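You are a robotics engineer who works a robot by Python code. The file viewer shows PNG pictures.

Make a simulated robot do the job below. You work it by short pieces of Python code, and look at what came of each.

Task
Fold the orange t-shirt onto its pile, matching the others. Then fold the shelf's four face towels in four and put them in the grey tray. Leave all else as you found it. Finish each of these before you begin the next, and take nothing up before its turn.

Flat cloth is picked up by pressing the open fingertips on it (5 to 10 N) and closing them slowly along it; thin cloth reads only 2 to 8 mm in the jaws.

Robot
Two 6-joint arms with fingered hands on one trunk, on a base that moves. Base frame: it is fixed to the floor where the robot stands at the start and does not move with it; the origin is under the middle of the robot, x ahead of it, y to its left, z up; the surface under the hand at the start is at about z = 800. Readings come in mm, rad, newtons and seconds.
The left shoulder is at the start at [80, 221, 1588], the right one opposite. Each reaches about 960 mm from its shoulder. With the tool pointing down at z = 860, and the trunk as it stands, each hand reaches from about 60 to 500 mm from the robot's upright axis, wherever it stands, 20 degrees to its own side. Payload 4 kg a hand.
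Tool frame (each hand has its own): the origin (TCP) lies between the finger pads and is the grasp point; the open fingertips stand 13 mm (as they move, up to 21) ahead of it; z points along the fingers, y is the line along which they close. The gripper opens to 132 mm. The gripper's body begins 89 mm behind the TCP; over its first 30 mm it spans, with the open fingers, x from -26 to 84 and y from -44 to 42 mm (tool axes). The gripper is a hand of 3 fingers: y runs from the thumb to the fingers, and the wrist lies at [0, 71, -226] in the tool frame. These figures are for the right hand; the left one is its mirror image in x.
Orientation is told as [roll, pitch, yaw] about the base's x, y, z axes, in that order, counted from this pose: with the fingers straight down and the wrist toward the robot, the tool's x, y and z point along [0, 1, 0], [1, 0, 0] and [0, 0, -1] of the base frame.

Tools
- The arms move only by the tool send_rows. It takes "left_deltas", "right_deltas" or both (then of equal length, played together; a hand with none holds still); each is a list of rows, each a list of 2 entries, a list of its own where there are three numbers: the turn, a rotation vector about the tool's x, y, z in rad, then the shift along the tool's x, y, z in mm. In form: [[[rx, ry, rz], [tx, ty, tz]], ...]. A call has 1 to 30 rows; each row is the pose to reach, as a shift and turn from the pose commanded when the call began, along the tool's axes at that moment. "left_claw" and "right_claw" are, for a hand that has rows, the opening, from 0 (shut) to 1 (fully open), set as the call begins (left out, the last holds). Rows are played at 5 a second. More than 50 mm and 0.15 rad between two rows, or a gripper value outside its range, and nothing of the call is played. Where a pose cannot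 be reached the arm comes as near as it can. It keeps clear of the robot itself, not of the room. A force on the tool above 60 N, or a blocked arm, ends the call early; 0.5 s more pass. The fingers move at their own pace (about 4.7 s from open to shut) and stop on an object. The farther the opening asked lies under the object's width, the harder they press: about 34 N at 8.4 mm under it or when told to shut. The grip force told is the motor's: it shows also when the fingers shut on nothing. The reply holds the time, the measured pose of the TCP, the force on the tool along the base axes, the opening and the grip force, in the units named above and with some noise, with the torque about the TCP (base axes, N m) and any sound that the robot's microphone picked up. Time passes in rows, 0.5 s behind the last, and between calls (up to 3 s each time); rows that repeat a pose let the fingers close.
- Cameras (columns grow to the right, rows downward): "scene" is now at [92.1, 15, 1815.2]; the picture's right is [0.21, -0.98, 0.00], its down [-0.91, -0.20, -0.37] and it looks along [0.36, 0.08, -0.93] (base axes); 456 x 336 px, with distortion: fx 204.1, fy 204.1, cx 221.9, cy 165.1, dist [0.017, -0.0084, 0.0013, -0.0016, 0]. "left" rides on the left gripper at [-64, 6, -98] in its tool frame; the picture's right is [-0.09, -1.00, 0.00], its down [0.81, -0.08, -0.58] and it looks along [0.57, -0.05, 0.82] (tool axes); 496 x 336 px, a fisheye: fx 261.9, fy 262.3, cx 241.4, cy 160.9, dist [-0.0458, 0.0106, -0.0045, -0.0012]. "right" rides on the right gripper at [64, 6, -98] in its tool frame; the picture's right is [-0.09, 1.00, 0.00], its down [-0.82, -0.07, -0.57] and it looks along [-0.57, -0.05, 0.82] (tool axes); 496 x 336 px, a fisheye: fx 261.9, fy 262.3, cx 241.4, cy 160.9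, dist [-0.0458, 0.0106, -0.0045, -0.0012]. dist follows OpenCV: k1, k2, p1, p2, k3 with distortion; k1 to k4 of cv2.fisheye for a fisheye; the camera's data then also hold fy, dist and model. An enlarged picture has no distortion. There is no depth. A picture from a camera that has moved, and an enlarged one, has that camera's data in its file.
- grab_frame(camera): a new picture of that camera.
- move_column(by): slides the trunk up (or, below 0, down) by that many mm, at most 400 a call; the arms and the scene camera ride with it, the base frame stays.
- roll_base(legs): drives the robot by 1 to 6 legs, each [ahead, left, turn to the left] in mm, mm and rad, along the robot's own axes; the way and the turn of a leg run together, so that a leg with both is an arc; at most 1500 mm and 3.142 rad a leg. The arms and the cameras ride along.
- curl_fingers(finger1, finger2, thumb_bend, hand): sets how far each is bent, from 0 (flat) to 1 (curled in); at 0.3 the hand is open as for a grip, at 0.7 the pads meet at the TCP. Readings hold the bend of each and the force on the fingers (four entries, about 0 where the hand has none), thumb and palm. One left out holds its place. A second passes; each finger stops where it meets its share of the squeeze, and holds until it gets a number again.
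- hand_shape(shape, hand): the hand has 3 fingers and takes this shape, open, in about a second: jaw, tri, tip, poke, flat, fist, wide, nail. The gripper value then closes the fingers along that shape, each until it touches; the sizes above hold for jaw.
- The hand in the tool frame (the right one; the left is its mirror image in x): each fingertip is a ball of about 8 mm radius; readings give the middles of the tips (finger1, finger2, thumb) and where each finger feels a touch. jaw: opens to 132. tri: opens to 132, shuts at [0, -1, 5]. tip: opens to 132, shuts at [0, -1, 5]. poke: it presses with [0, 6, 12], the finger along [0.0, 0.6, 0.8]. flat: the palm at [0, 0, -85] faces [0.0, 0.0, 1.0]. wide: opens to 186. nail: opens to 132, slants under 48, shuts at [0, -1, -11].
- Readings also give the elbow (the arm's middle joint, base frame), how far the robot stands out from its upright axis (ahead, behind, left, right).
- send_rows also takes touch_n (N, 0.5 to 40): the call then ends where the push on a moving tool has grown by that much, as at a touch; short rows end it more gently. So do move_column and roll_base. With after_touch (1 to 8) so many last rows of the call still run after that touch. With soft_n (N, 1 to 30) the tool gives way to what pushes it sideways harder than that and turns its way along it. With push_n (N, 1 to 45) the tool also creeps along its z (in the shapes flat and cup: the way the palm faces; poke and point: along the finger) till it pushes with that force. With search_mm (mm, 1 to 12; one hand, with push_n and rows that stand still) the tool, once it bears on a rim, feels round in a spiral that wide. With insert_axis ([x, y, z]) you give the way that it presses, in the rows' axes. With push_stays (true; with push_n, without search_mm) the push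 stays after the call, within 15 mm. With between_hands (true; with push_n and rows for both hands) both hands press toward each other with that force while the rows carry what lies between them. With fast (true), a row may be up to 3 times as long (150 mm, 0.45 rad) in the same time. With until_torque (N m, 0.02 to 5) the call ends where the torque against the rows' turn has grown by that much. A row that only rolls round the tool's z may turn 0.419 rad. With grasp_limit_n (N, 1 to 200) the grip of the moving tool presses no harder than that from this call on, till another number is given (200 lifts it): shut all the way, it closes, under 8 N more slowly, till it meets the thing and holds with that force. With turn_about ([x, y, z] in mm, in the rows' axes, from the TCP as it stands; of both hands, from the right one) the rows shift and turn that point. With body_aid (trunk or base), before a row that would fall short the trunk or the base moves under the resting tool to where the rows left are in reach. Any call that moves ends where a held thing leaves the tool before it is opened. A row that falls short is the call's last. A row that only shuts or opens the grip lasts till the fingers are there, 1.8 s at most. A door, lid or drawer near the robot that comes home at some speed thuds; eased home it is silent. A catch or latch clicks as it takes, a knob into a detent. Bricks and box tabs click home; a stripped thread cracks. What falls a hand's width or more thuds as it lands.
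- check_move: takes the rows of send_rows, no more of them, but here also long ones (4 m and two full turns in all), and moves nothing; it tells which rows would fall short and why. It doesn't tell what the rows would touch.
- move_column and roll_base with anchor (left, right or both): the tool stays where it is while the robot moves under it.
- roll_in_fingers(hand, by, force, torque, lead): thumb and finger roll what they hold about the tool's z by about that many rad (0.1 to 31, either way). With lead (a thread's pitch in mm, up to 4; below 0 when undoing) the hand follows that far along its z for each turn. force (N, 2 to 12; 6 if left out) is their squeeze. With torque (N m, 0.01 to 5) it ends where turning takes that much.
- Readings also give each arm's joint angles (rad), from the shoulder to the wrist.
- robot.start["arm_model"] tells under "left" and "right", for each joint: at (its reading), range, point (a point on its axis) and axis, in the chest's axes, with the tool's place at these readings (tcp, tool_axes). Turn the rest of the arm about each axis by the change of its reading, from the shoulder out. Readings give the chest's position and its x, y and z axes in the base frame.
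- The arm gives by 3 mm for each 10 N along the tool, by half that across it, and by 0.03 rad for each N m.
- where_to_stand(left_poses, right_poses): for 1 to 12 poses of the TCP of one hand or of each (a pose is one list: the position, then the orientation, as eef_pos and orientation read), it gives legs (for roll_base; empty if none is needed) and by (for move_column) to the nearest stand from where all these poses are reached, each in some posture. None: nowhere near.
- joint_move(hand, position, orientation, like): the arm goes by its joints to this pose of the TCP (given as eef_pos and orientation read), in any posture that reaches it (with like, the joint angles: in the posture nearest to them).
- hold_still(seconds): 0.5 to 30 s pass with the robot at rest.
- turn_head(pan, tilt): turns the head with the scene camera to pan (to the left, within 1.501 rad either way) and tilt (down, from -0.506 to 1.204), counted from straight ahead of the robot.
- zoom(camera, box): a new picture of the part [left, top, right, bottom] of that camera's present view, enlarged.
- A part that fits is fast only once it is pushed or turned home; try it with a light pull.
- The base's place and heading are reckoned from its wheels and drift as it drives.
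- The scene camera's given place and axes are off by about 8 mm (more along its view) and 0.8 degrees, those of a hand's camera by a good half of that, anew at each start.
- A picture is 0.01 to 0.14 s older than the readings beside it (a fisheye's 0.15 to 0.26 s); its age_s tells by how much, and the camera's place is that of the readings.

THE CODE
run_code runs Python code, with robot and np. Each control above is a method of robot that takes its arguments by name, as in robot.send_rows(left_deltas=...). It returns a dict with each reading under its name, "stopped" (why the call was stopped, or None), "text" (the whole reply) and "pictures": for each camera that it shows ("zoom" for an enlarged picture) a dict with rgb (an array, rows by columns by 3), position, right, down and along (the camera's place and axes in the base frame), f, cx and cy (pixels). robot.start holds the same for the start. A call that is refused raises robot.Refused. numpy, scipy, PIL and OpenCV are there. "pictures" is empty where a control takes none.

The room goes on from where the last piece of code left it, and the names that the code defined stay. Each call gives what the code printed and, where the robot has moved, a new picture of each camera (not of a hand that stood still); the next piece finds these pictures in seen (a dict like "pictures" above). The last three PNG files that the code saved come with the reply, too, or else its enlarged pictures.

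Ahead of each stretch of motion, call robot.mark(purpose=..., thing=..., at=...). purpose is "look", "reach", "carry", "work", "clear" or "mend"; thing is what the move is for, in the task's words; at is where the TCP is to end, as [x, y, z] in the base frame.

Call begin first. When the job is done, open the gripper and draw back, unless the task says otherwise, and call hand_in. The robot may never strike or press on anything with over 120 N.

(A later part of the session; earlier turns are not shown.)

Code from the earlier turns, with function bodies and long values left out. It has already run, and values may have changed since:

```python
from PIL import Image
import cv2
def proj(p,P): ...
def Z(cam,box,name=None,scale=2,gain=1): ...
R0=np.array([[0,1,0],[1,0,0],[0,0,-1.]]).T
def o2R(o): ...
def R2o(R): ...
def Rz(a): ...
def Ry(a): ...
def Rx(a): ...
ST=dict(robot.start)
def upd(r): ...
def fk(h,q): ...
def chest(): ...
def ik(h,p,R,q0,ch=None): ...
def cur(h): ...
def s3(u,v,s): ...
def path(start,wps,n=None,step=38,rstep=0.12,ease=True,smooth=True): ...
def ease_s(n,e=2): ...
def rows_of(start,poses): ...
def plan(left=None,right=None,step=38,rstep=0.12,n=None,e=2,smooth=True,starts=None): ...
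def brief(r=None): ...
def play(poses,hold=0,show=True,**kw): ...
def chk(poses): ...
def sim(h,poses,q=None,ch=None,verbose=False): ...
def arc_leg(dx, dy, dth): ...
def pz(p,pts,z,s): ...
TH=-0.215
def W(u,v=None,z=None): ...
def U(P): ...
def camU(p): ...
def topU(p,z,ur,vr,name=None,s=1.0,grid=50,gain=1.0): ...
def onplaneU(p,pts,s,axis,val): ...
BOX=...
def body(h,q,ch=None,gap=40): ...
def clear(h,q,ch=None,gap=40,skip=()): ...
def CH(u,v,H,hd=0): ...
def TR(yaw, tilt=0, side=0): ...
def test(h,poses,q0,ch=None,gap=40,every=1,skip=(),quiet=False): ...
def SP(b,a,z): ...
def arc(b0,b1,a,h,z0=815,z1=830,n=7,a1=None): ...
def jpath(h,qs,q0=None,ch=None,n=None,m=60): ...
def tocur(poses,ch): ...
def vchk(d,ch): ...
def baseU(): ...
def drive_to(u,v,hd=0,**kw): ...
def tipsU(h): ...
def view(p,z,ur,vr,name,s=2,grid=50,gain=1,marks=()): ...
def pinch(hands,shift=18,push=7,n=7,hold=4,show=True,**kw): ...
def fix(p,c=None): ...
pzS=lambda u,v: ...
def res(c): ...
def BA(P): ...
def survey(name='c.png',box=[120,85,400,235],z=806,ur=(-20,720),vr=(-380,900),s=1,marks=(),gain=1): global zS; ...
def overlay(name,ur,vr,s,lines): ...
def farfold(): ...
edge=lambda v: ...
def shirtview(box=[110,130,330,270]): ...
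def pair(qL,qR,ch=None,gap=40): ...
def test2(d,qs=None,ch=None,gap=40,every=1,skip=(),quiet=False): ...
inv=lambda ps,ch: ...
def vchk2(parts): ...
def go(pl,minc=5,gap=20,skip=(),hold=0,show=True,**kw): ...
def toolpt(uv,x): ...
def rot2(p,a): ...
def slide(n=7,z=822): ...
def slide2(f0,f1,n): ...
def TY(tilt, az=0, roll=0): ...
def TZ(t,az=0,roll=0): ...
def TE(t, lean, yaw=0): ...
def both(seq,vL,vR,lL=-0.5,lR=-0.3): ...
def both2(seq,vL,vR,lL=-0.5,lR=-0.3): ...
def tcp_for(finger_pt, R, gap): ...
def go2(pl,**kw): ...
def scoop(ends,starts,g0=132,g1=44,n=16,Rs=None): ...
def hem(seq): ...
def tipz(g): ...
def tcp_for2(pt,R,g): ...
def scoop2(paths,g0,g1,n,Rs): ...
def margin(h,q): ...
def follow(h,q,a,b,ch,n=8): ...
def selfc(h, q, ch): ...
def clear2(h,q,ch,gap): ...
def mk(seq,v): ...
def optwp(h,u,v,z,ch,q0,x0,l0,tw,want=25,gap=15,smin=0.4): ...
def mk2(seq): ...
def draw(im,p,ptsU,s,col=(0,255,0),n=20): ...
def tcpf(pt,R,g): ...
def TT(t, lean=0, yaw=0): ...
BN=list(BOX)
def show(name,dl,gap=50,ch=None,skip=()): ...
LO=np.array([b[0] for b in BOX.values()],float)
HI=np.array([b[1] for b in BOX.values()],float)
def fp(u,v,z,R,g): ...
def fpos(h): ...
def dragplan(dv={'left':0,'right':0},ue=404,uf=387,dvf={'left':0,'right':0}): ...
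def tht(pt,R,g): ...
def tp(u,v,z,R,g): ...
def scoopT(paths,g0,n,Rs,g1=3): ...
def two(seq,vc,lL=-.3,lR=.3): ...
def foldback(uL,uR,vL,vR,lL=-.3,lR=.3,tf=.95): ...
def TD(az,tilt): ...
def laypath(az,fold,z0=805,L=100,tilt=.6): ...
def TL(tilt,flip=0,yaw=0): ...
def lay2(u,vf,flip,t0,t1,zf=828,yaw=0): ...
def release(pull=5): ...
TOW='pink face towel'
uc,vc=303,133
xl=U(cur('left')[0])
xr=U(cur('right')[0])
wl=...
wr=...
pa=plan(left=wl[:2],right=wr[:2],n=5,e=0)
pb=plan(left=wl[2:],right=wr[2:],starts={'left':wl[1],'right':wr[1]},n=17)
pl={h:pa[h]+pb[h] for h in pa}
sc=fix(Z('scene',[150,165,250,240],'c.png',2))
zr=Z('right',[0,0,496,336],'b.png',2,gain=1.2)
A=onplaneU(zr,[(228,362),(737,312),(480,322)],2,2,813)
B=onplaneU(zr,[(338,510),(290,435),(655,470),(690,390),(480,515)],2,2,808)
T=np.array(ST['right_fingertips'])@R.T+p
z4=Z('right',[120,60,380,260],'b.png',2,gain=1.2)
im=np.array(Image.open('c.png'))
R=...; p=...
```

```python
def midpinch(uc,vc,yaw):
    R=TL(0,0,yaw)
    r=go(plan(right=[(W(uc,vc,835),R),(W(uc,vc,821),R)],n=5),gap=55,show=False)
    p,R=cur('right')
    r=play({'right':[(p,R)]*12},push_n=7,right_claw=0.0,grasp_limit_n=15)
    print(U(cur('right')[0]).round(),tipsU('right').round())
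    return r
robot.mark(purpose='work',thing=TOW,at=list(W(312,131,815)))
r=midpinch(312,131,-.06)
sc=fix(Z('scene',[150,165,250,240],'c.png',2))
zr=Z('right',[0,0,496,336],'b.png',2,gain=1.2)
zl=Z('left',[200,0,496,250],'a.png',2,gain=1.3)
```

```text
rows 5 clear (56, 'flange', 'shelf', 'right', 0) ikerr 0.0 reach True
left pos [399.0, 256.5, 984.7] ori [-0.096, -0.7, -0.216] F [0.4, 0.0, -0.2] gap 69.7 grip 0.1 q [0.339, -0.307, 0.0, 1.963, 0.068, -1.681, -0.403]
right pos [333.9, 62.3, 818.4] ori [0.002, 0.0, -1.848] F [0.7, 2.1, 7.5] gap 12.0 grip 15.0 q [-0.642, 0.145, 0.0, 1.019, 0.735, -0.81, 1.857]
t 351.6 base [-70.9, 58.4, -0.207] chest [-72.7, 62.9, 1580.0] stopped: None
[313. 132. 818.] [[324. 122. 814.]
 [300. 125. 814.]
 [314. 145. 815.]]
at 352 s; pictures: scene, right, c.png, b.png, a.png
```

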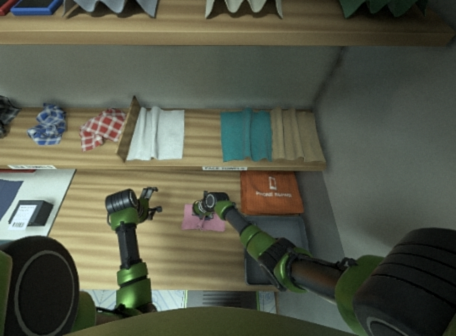

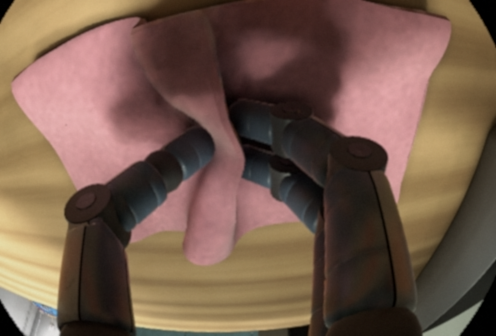

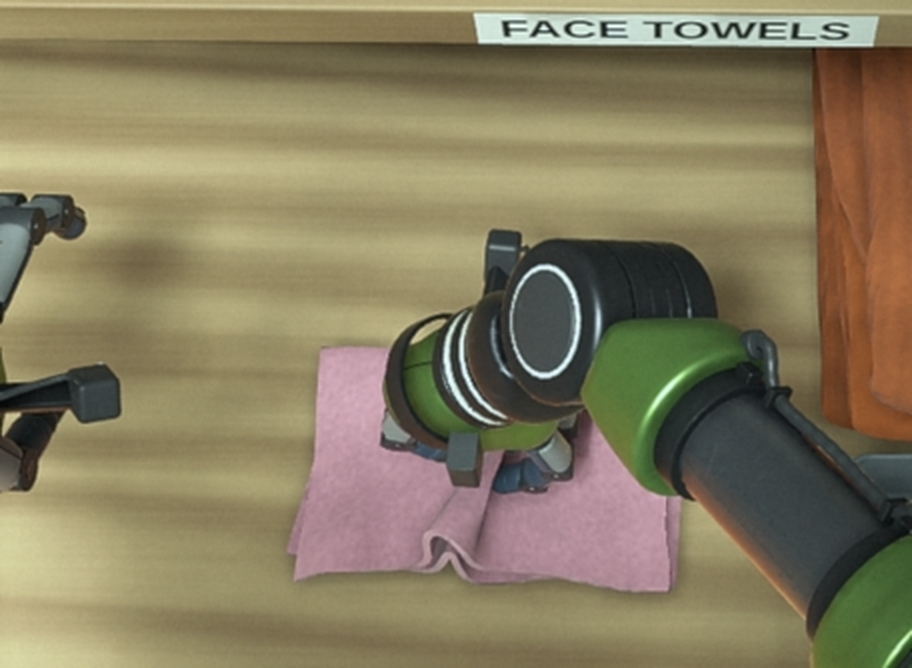

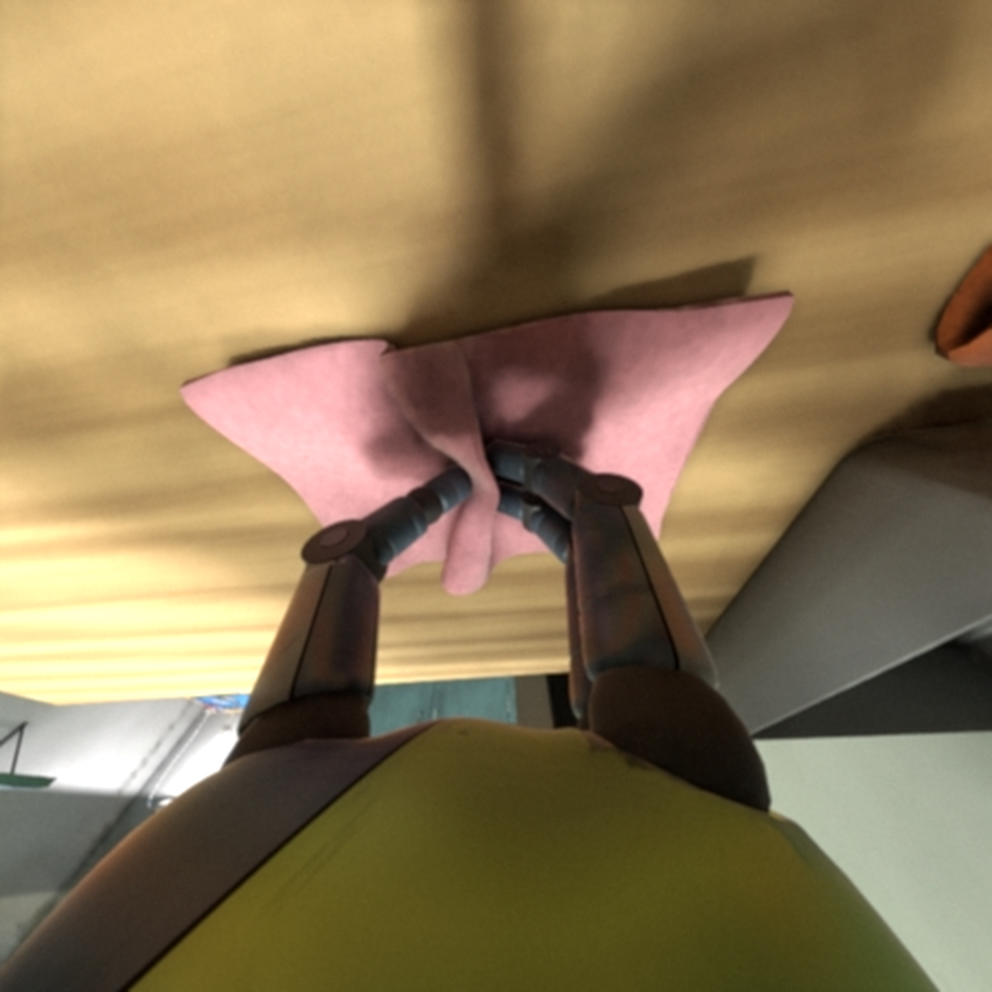

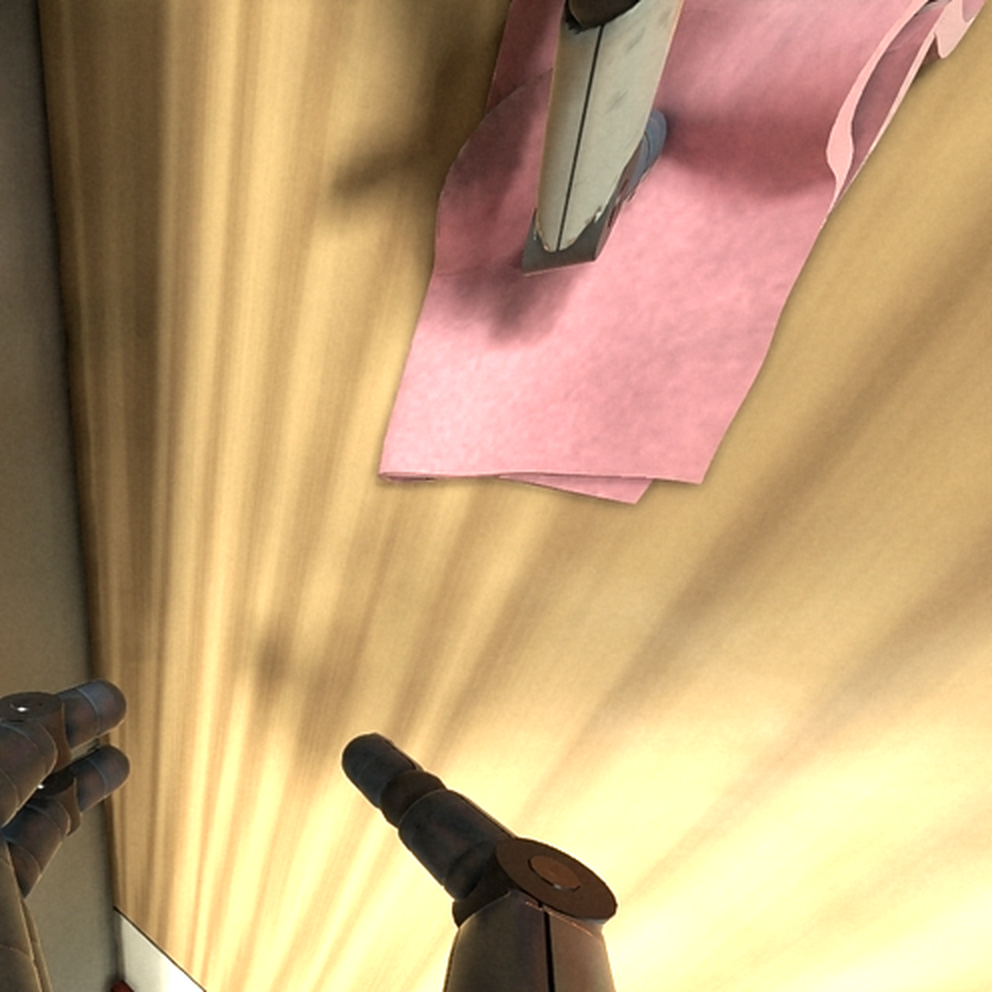

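```python
robot.mark(purpose='carry',thing=TOW,at=list(W(230,-220,828)))
R=cur('right')[1]
pl=plan(right=[(W(311,131,870),R),(W(302,128,935),TL(0.03,0,-.04)),(W(290,110,965),TL(.1,0,0))],n=9)
r=go2(pl,gap=15,hold=1)
sc=fix(Z('scene',[150,165,250,240],'c.png',2))
zr=Z('right',[0,0,496,336],'b.png',2,gain=1.2)
zl=Z('left',[0,0,496,336],'a.png',2,gain=1.3)
```

```text
rows 9 clear (37, 'wrist', 'shelf', 'right', 4) ikerr 0.0 reach True
left pos [399.1, 256.3, 984.7] ori [-0.096, -0.7, -0.218] F [-0.1, -0.1, -0.3] gap 69.7 grip 0.1 q [0.339, -0.307, 0.0, 1.963, 0.068, -1.681, -0.403]
right pos [305.8, 44.8, 961.6] ori [-0.002, -0.103, -1.786] F [0.6, 0.5, -0.9] gap 10.6 grip 14.9 q [-0.674, -0.014, 0.0, 1.665, 0.473, -1.279, 2.199]
t 353.9 base [-70.9, 58.4, -0.207] chest [-72.5, 62.5, 1579.9] stopped: None
at 355 s; pictures: scene, right, c.png, b.png, a.png
```

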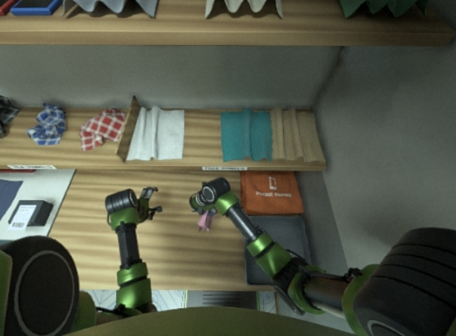

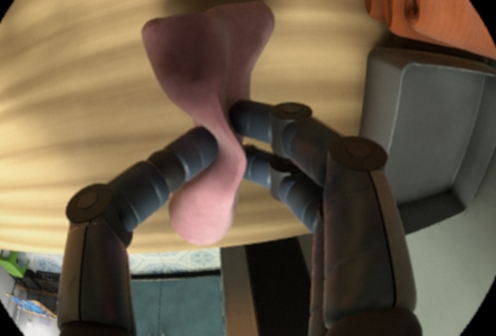

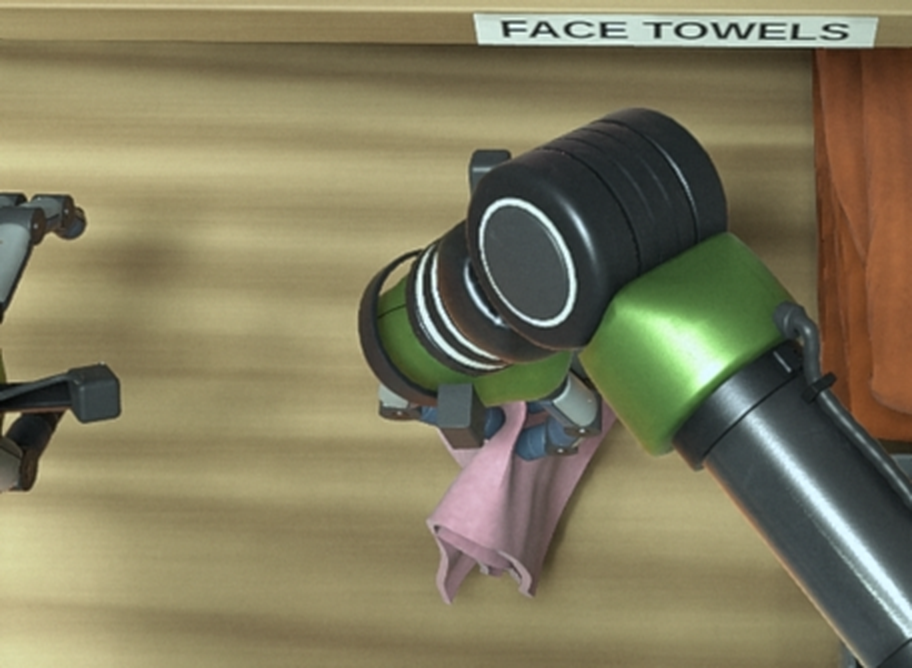

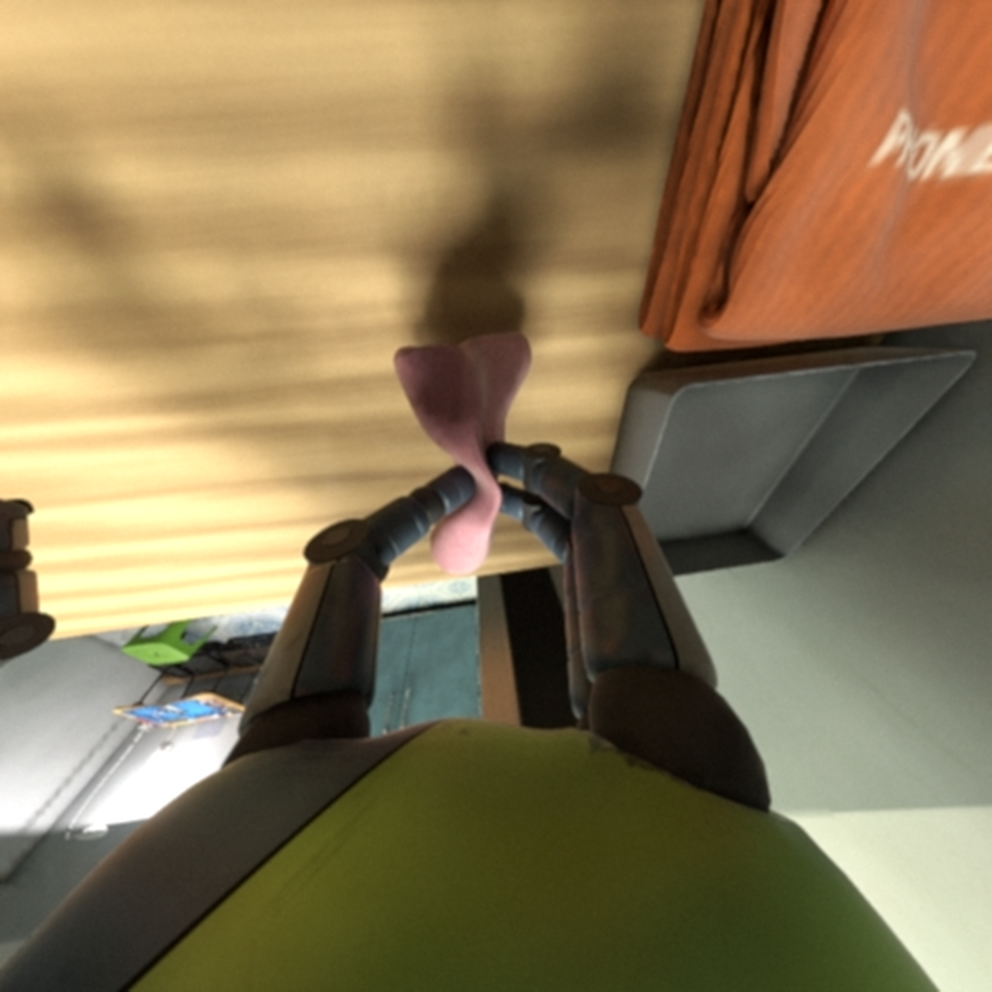

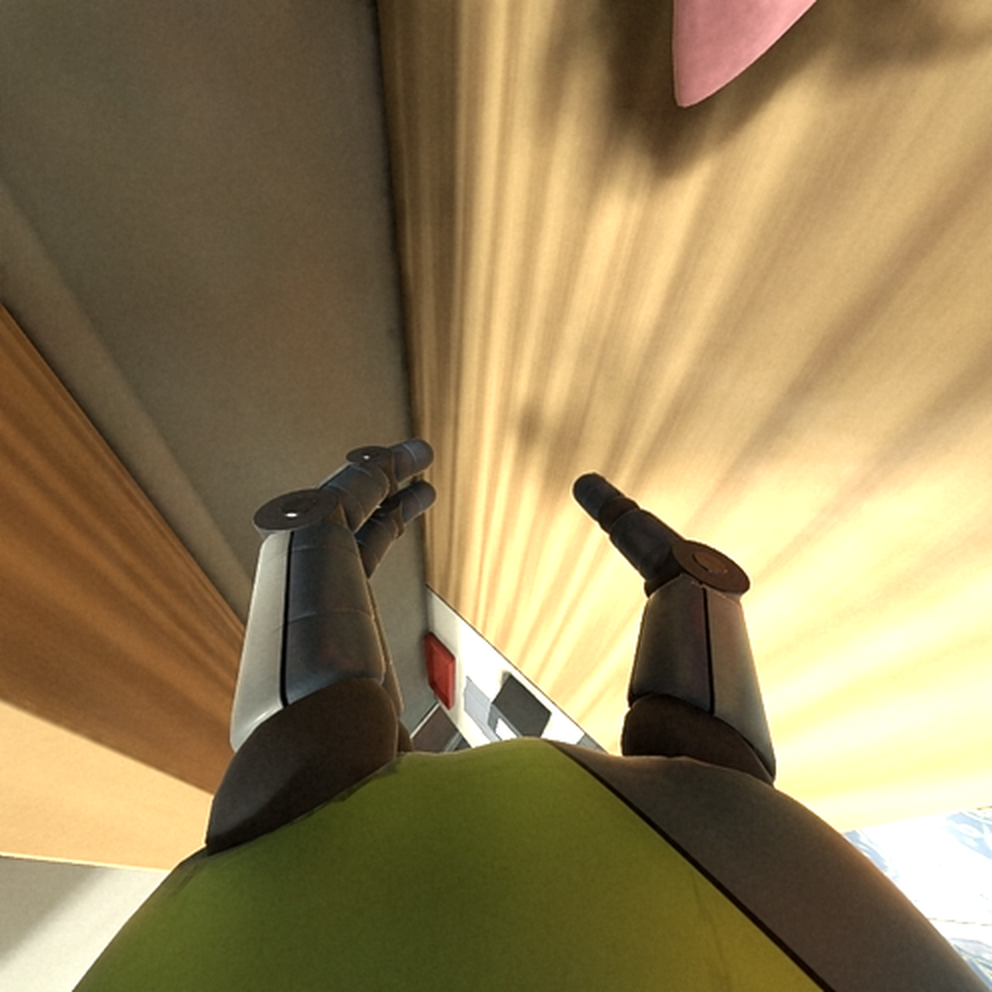

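```python
sc2=fix(Z('scene',[175,195,235,240],'c.png',2))
zr2=Z('right',[120,0,330,260],'b.png',2,gain=1.5)
print(onplaneU(zl,[(680,105),(810,0)],2,1,135).round(),onplaneU(zl,[(680,105),(810,0)],2,1,145).round())
```

```text
[[349. 135. 821.]
 [300. 135. 844.]] [[344. 145. 837.]
 [298. 145. 860.]]
at 356 s; pictures: c.png, b.png
```

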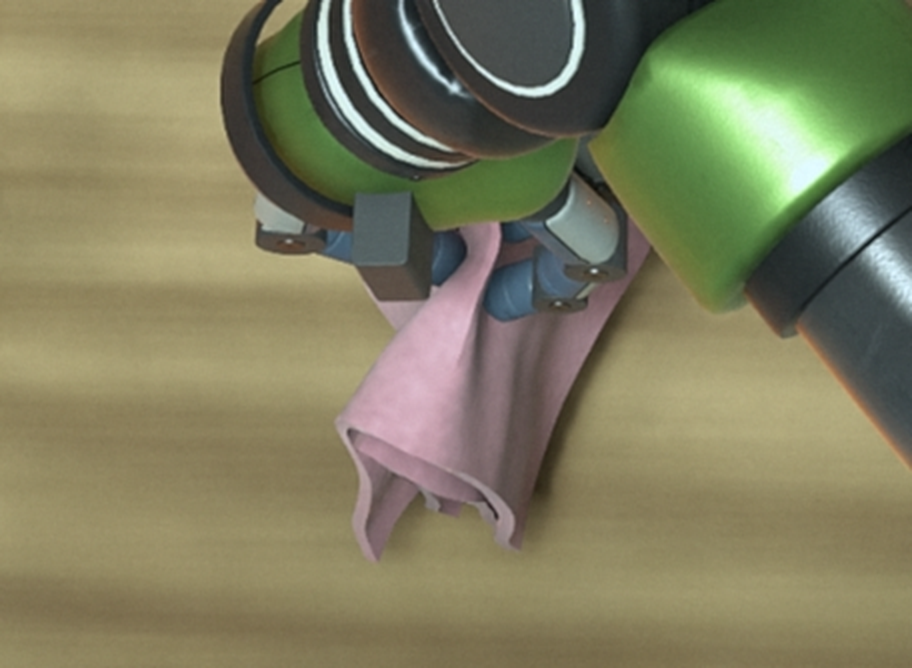

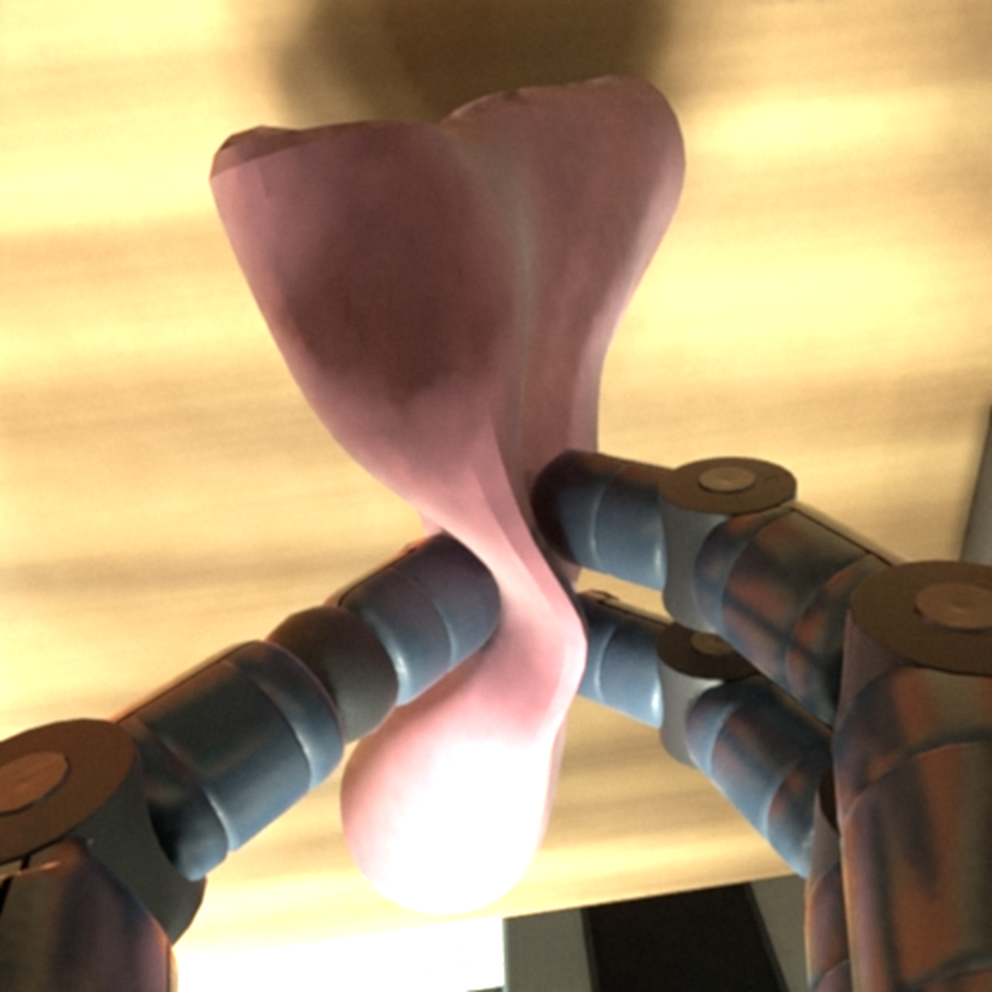

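```python
def layseq(u,vend,zf=830,t0=.7,t1=.65,vstart=None,yaw=0):
    vs=vend-100 if vstart is None else vstart
    D=vend-vs
    return [(W(u,vs,962),TL(t0,0,yaw)),(W(u,vs+.06*D,928),TL(t0,0,yaw)),(W(u,vs+.32*D,893),TL(t0,0,yaw)),(W(u,vs+.68*D,max(856,zf+14)),TL((t0+t1)/2,0,yaw)),(W(u,vend,zf),TL(t1,0,yaw))]
wr=[(W(268,20,1008),TL(.25)),(W(240,-150,1015),TL(.5)),(W(228,-280,1000),TL(.68))]
ls=layseq(228,-208,vstart=-308)
pa=plan(right=wr+ls[:1],n=14); pb=plan(right=ls[1:],starts={'right':ls[0]},n=11)
pl={'right':pa['right']+pb['right']}
q=test2(pl,gap=12,every=3)
r=go2(pl,gap=12,minc=2)
sc=fix(Z('scene',[235,200,325,290],'c.png',2))
zr=Z('right',[0,0,496,336],'b.png',2,gain=1.2)
```

```text
r [286  99 969] [-0.66 -0.02  1.7   0.46 -1.32  2.21] e0 (52, 'wrist', 'shelf') (102, 'cam', 'flange')
 r [ 266   10 1009] [-0.57 -0.15  1.95  0.36 -1.56  2.19] e0 (50, 'cam', 'shelf') (178, 'cam', 'flange')
 r [ 247 -102 1014] [-0.39 -0.29  2.08  0.25 -1.69  2.01] e0 (69, 'cam', 'shelf') (270, 'cam', 'flange')
 r [ 232 -219 1011] [-0.09 -0.38  2.12  0.11 -1.73  1.69] e0 (85, 'cam', 'shelf') (303, 'upper', 'upper')
 r [ 228 -302  975] [ 0.16 -0.39  2.    0.   -1.61  1.42] e0 (17, 'fing', 'right') (277, 'upper', 'upper')
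 r [ 228 -306  943] [ 0.17 -0.38  1.89 -0.   -1.52  1.41] e0 (13, 'fing', 'right') (276, 'upper', 'upper')
 r [ 228 -277  895] [ 0.05 -0.36  1.73 -0.   -1.38  1.53] e0 (4, 'fing', 'tray') (288, 'upper', 'upper')
 r [ 228 -238  854] [-0.1  -0.32  1.59  0.03 -1.27  1.67] e0 (-9, 'fing', 'tray') (300, 'upper', 'upper')
 r [ 228 -208  830] [-0.2  -0.28  1.49  0.05 -1.2   1.76] e0 (-9, 'fing', 'tray') (305, 'upper', 'upper')
max err 0.0 jump 0.12 {'left': (1000000000.0,), 'right': (-9, 'fing', 'tray'), 'pair': (102, 'cam', 'flange')}
rows 25 clear (-9, 'fing', 'tray', 'right', 19) ikerr 0.0 reach True
Traceback (most recent call last):
  File "code158", line 10, in <module>
    r=go2(pl,gap=12,minc=2)
  File "code72", line 8, in go2
    return go(pl,**kw) if first else go(pl,**{k:v for k,v in kw.items() if not k.endswith('_claw')})
           ~~^^^^^^^^^
  File "code38", line 12, in go
    if not ok or w[0]<minc: raise RuntimeError('not played')
                            ^^^^^^^^^^^^^^^^^^^^^^^^^^^^^^^^
RuntimeError: not played
at 356 s; pictures: scene
```

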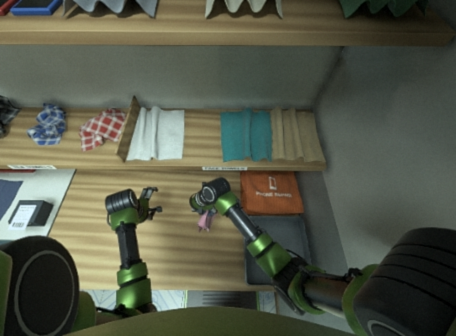

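```python
del BOX['tray']
BOX.update({'trayL':([22,-62,800],[306,-50,868]),'trayR':([22,-340,800],[306,-328,868]),'trayN':([22,-340,800],[34,-50,868]),'trayF':([295,-340,800],[306,-50,868])})
def rebox():
    global LO,HI,BN
    LO=np.array([b[0] for b in BOX.values()],float); HI=np.array([b[1] for b in BOX.values()],float); BN=list(BOX)
rebox()
r=go2(pl,gap=12,minc=2)
sc=fix(Z('scene',[235,200,325,290],'c.png',2))
zr=Z('right',[0,0,496,336],'b.png',2,gain=1.2)
```

```text
rows 25 clear (10, 'fing', 'right', 'right', 13) ikerr 0.0 reach True
left pos [398.8, 256.0, 984.9] ori [-0.094, -0.7, -0.218] F [0.0, -0.1, -0.6] gap 69.7 grip 0.0 q [0.339, -0.307, 0.0, 1.963, 0.068, -1.681, -0.403]
right pos [179.2, -252.6, 830.9] ori [-0.003, -0.649, -1.785] F [-0.4, -1.5, 1.5] gap 9.9 grip 14.5 q [-0.192, -0.284, 0.0, 1.496, 0.051, -1.204, 1.752]
t 361.4 base [-70.9, 58.4, -0.207] chest [-73.0, 62.1, 1580.0] stopped: None
at 361 s; pictures: scene, right, c.png, b.png
```

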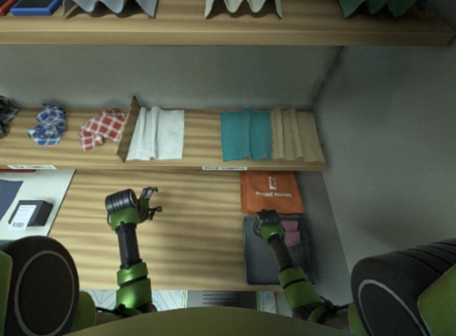

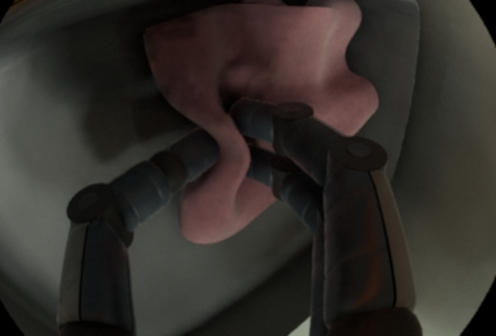

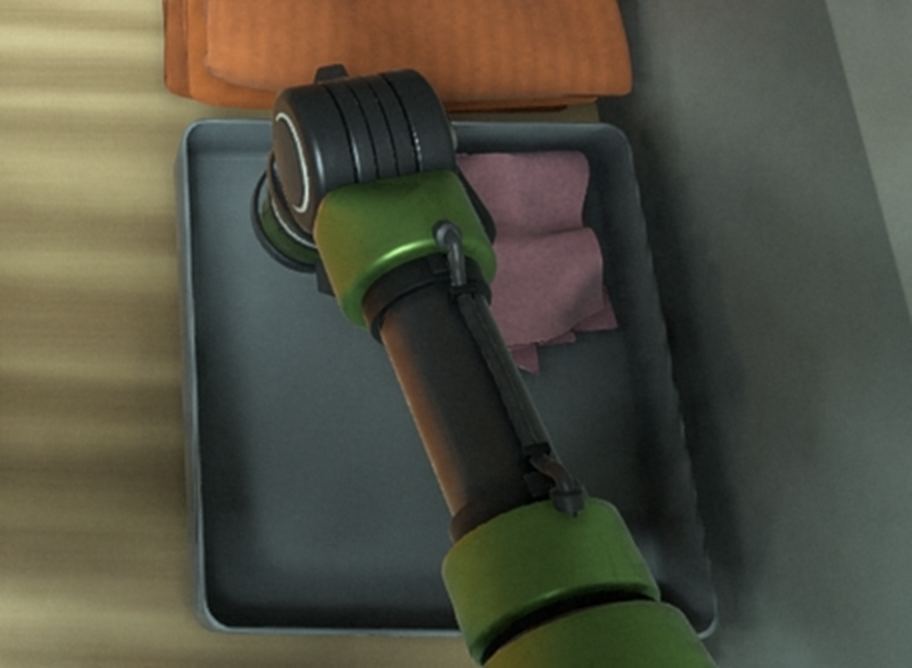

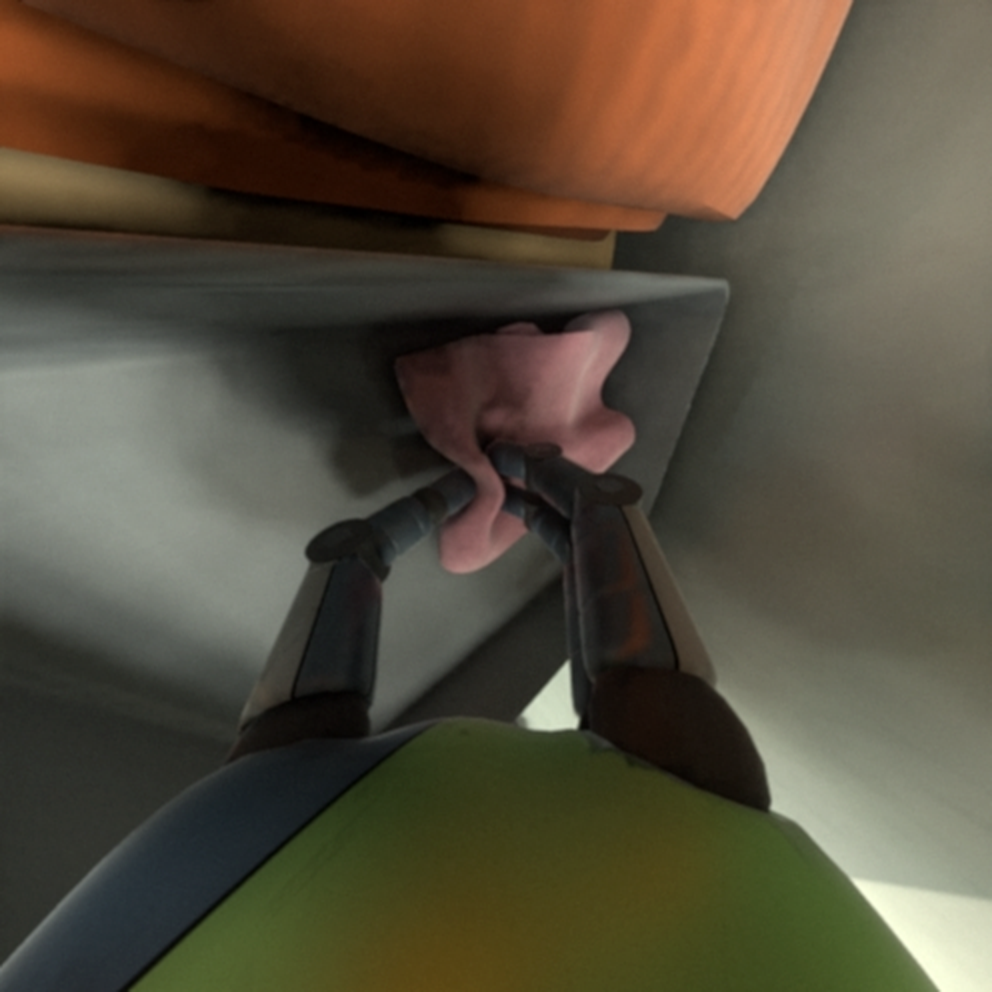

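```python
sc2=fix(Z('scene',[265,215,315,255],'c.png',2,gain=1.6))
zr2=Z('right',[130,0,400,260],'b.png',2,gain=1.9)
view(sc,815,(130,320),(-350,-150),'a.png',4,25,gain=1.6)
```

```text
at 361 s; pictures: c.png, b.png, a.png
```

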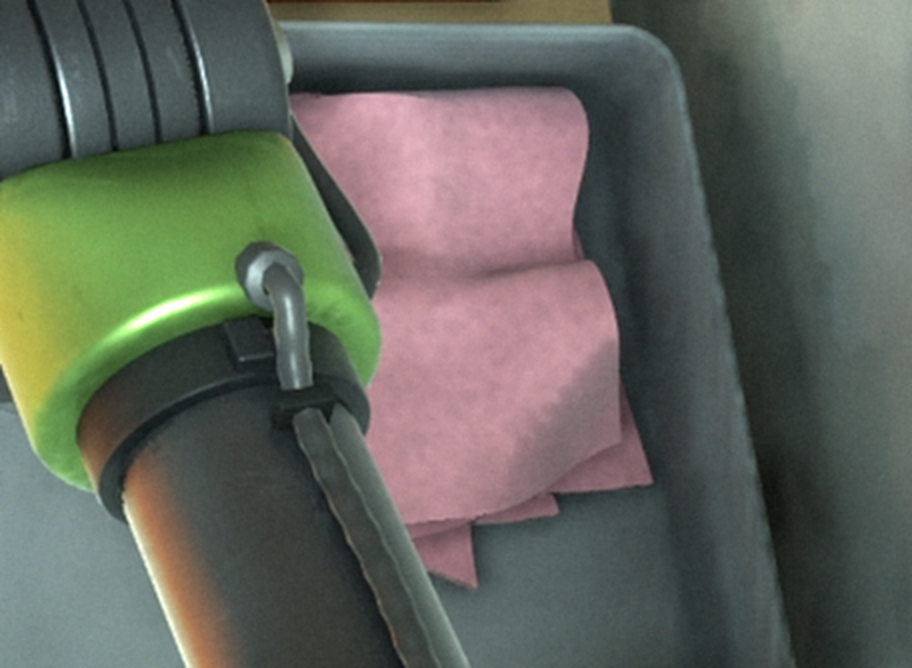

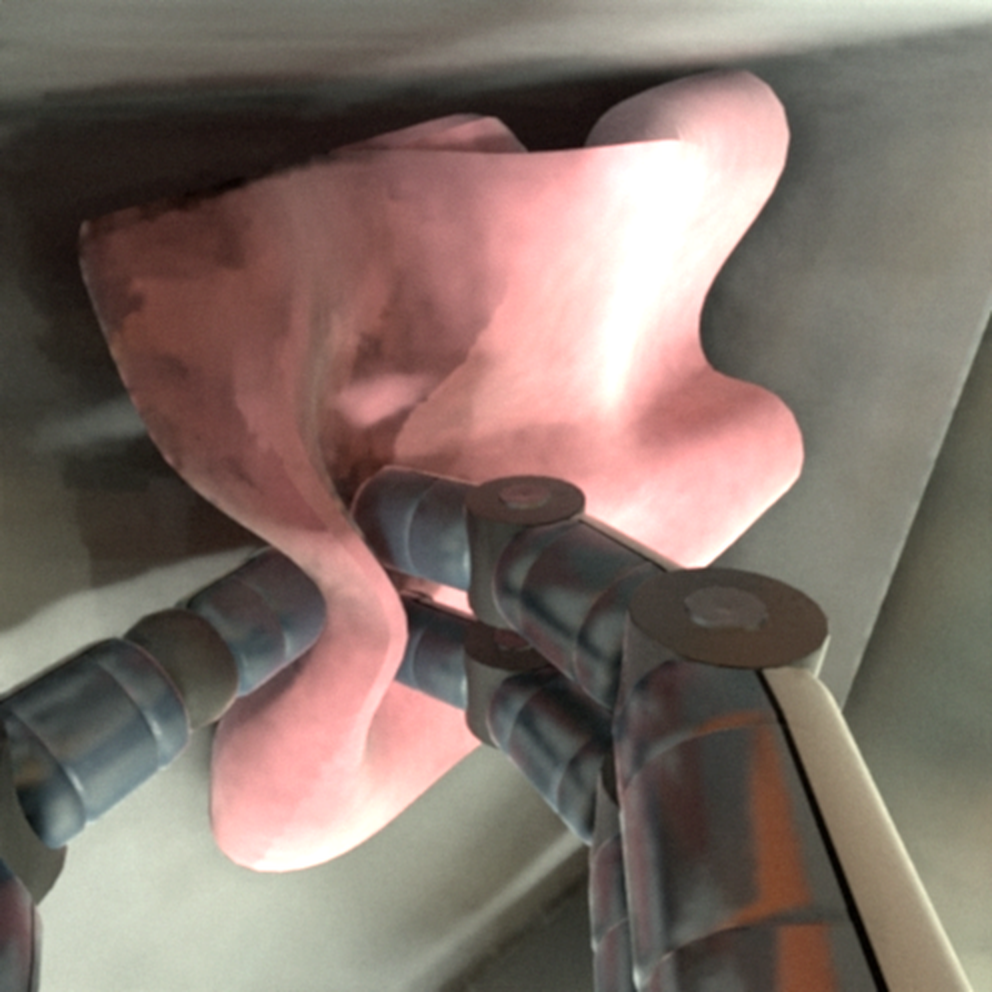

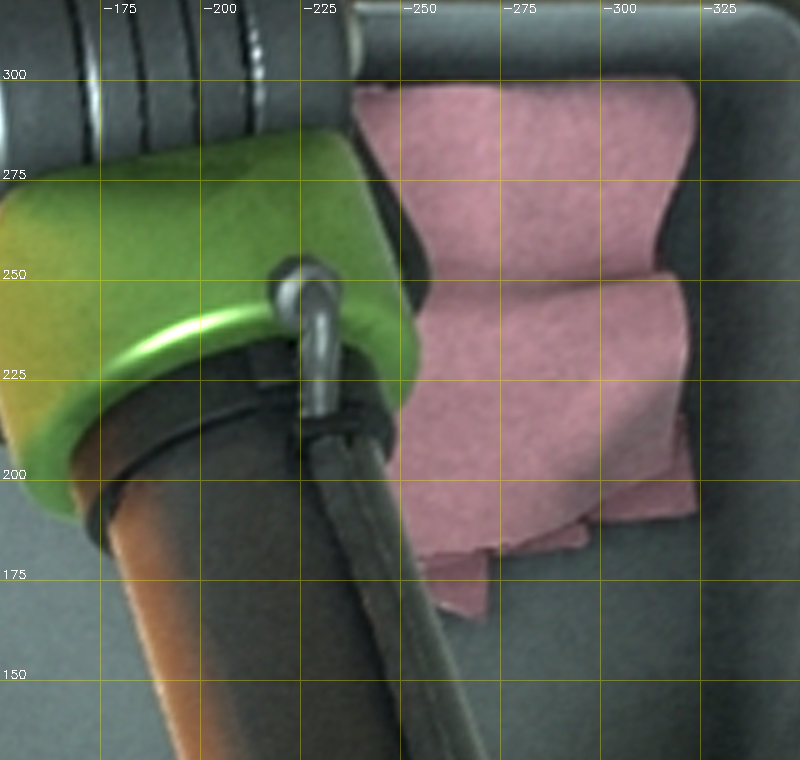

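```python
robot.mark(purpose='work',thing=TOW,at=list(W(220,-128,838)))
pl=plan(right=[(W(222,-175,828),TL(.62)),(W(220,-148,829),TL(.55)),(W(220,-128,838),TL(.45))],n=9)
q=test2(pl,gap=12,every=2)
r=go2(pl,gap=12,minc=2)
sc=fix(Z('scene',[240,205,320,265],'c.png',2,gain=1.5))
zr2=Z('right',[100,0,430,290],'b.png',2,gain=1.7)
```

```text
r [ 228 -204  830] [-0.21 -0.28  1.49  0.05 -1.2   1.77] e0 (22, 'cam', 'trayF') (306, 'upper', 'upper')
 r [ 224 -183  828] [-0.29 -0.28  1.49  0.07 -1.19  1.84] e0 (22, 'cam', 'trayF') (294, 'cam', 'wrist')
 r [ 220 -155  829] [-0.35 -0.28  1.5   0.13 -1.18  1.88] e0 (23, 'flange', 'trayL') (281, 'cam', 'wrist')
 r [ 220 -135  833] [-0.36 -0.29  1.54  0.21 -1.18  1.86] e0 (8, 'fing', 'trayL') (279, 'cam', 'wrist')
 r [ 220 -128  838] [-0.35 -0.3   1.57  0.25 -1.19  1.84] e0 (6, 'fing', 'trayL') (282, 'cam', 'wrist')
max err 0.0 jump 0.05 {'left': (1000000000.0,), 'right': (6, 'fing', 'trayL'), 'pair': (279, 'cam', 'wrist')}
rows 9 clear (6, 'fing', 'trayL', 'right', 7) ikerr 0.0 reach True
left pos [398.8, 256.0, 984.9] ori [-0.094, -0.7, -0.218] F [0.1, 0.1, 0.1] gap 69.7 grip 0.0 q [0.339, -0.307, 0.0, 1.963, 0.068, -1.681, -0.403]
right pos [187.6, -171.9, 837.2] ori [0.0, -0.452, -1.784] F [-0.2, -0.5, 0.2] gap 9.9 grip 14.5 q [-0.346, -0.305, 0.0, 1.569, 0.25, -1.189, 1.836]
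t 363.6 base [-70.9, 58.4, -0.207] chest [-73.0, 62.1, 1579.9] stopped: None
at 364 s; pictures: scene, right, c.png, b.png
```

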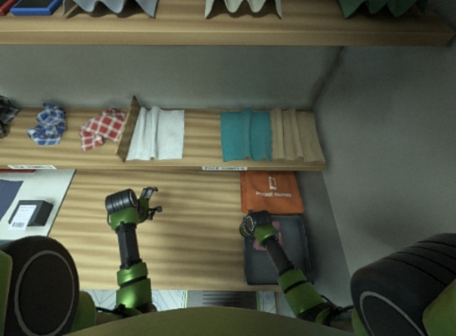

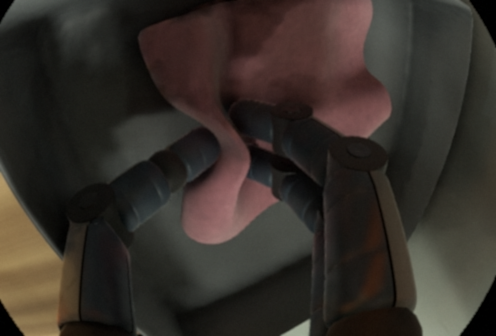

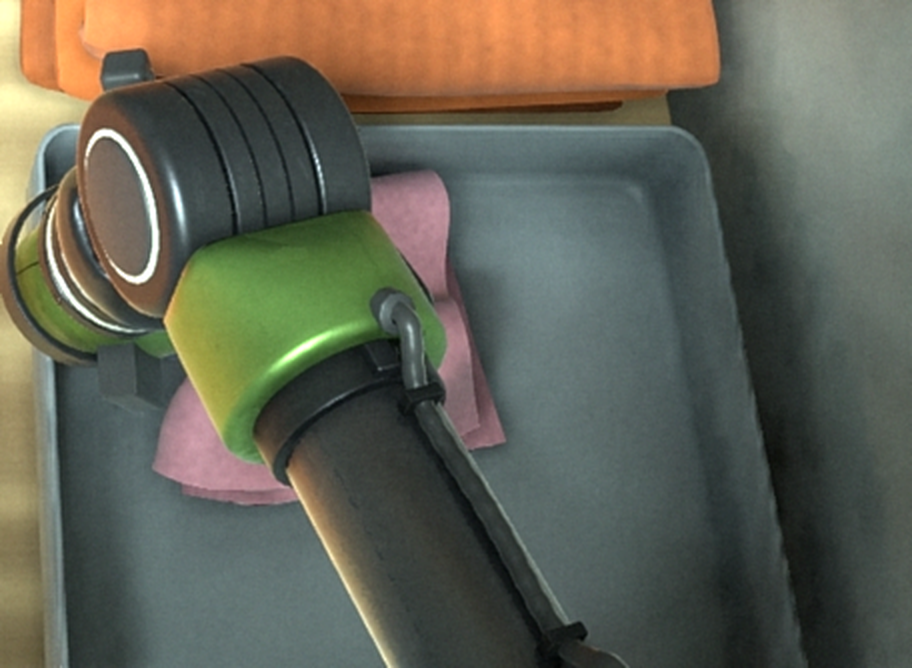

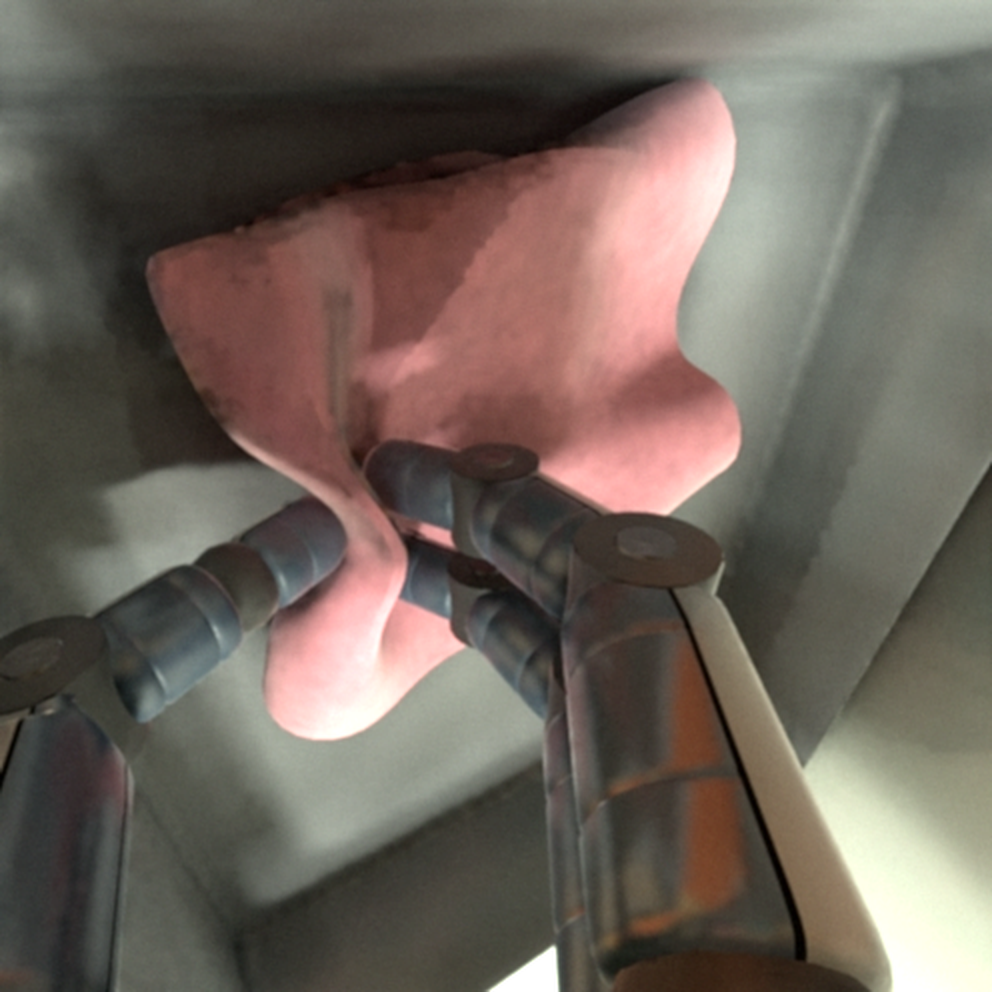

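```python
w1=[(W(222,-140,900),TL(.3)),(W(226,-130,985),TL(.15)),(W(228,-70,1008),TL(.08)),(W(228,-8,990),TL(.03)),(W(228,0,950),TL(0))]
w2=[(W(228,-30,937),TL(0)),(W(228,-70,922),TL(0)),(W(228,-115,886),TL(-.02)),(W(228,-160,852),TL(-.05)),(W(228,-195,834),TL(-.05))]
pa=plan(right=w1,n=15); pb=plan(right=w2,starts={'right':w1[-1]},n=14)
q=test2(pa,gap=12,every=3); q=test2(pb,qs=q,gap=12,every=2)
r=chk({'right':pa['right']+pb['right']})
```

```text
r [ 220 -130  845] [-0.32 -0.31  1.6   0.27 -1.21  1.81] e0 (14, 'fing', 'trayL') (289, 'cam', 'wrist')
 r [ 222 -140  910] [-0.13 -0.39  1.86  0.41 -1.42  1.66] e0 (65, 'fing', 'trayL') (307, 'upper', 'upper')
 r [ 226 -130  984] [-0.04 -0.4   2.08  0.54 -1.64  1.66] e0 (96, 'upper', 'right') (298, 'upper', 'upper')
 r [ 228  -63 1008] [-0.25 -0.38  2.12  0.6  -1.57  1.87] e0 (76, 'upper', 'right') (274, 'cam', 'flange')
 r [228  -3 978] [-0.42 -0.33  1.99  0.62 -1.38  1.96] e0 (65, 'upper', 'right') (219, 'cam', 'flange')
 r [228   0 950] [-0.42 -0.33  1.9   0.65 -1.3   1.91] e0 (66, 'upper', 'right') (216, 'cam', 'flange')
max err 0.0 jump 0.1 {'left': (1000000000.0,), 'right': (14, 'fing', 'trayL'), 'pair': (216, 'cam', 'flange')}
 r [228  -6 947] [-0.4  -0.34  1.9   0.66 -1.31  1.88] e0 (67, 'upper', 'right') (222, 'cam', 'flange')
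 r [228 -35 935] [-0.29 -0.36  1.88  0.68 -1.35  1.77] e0 (55, 'fing', 'trayL') (251, 'cam', 'flange')
 r [228 -71 922] [-0.14 -0.37  1.85  0.7  -1.4   1.63] e0 (42, 'fing', 'trayL') (287, 'cam', 'flange')
 r [ 228 -101  898] [-0.   -0.36  1.77  0.72 -1.44  1.47] e0 (28, 'fing', 'trayL') (293, 'upper', 'upper')
 r [ 228 -130  874] [ 0.14 -0.34  1.67  0.72 -1.48  1.32] e0 (45, 'fing', 'trayL') (280, 'upper', 'upper')
 r [ 228 -161  851] [ 0.28 -0.3   1.57  0.71 -1.53  1.17] e0 (31, 'wrist', 'right') (272, 'upper', 'upper')
 r [ 228 -189  837] [ 0.39 -0.26  1.49  0.68 -1.57  1.06] e0 (4, 'wrist', 'right') (270, 'upper', 'upper')
 r [ 228 -195  834] [ 0.41 -0.25  1.47  0.67 -1.58  1.04] e0 (-1, 'wrist', 'right') (271, 'upper', 'upper')
max err 0.0 jump 0.08 {'left': (1000000000.0,), 'right': (-1, 'wrist', 'right'), 'pair': (222, 'cam', 'flange')}
every row is in reach
right fingertips at the last pose, as now bent (base frame): [[191.0, -250.0, 828.0], [168.0, -245.0, 828.0], [184.0, -227.0, 832.0]]
at 364 s; pictures: scene
```

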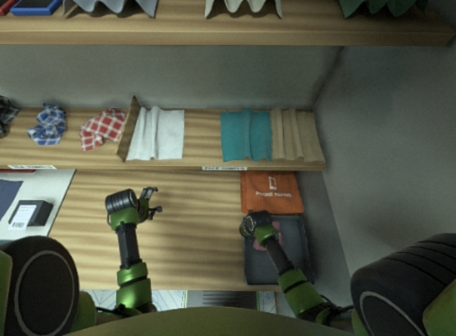

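```python
w2=[(W(228,-30,937),TL(0)),(W(228,-70,922),TL(0)),(W(228,-115,886),TL(0)),(W(228,-160,852),TL(.03)),(W(228,-188,834),TL(.06))]
robot.mark(purpose='mend',thing=TOW,at=list(W(228,-188,834)))
r=go2(pa,gap=12,show=False)
s1=fix(Z('scene',[205,195,285,255],'a.png',2,gain=1.2))
r=go2(plan(right=w2,n=15),gap=12)
sc=fix(Z('scene',[240,205,320,265],'c.png',2,gain=1.5))
zr2=Z('right',[80,0,410,290],'b.png',2,gain=1.7)
```

```text
rows 15 clear (14, 'fing', 'trayL', 'right', 0) ikerr 0.0 reach True
rows 15 clear (27, 'wrist', 'right', 'right', 14) ikerr 0.0 reach True
left pos [398.8, 256.1, 984.8] ori [-0.094, -0.7, -0.218] F [0.3, 0.1, 0.1] gap 69.7 grip 0.0 q [0.339, -0.307, 0.0, 1.963, 0.068, -1.681, -0.403]
right pos [183.0, -232.2, 833.8] ori [0.002, -0.058, -1.789] F [0.5, 1.4, 0.6] gap 10.1 grip 15.2 q [0.302, -0.288, 0.0, 1.529, 0.614, -1.473, 1.143]
t 371.9 base [-70.9, 58.4, -0.207] chest [-73.0, 62.2, 1580.0] stopped: None
at 372 s; pictures: scene, right, a.png, c.png, b.png
```

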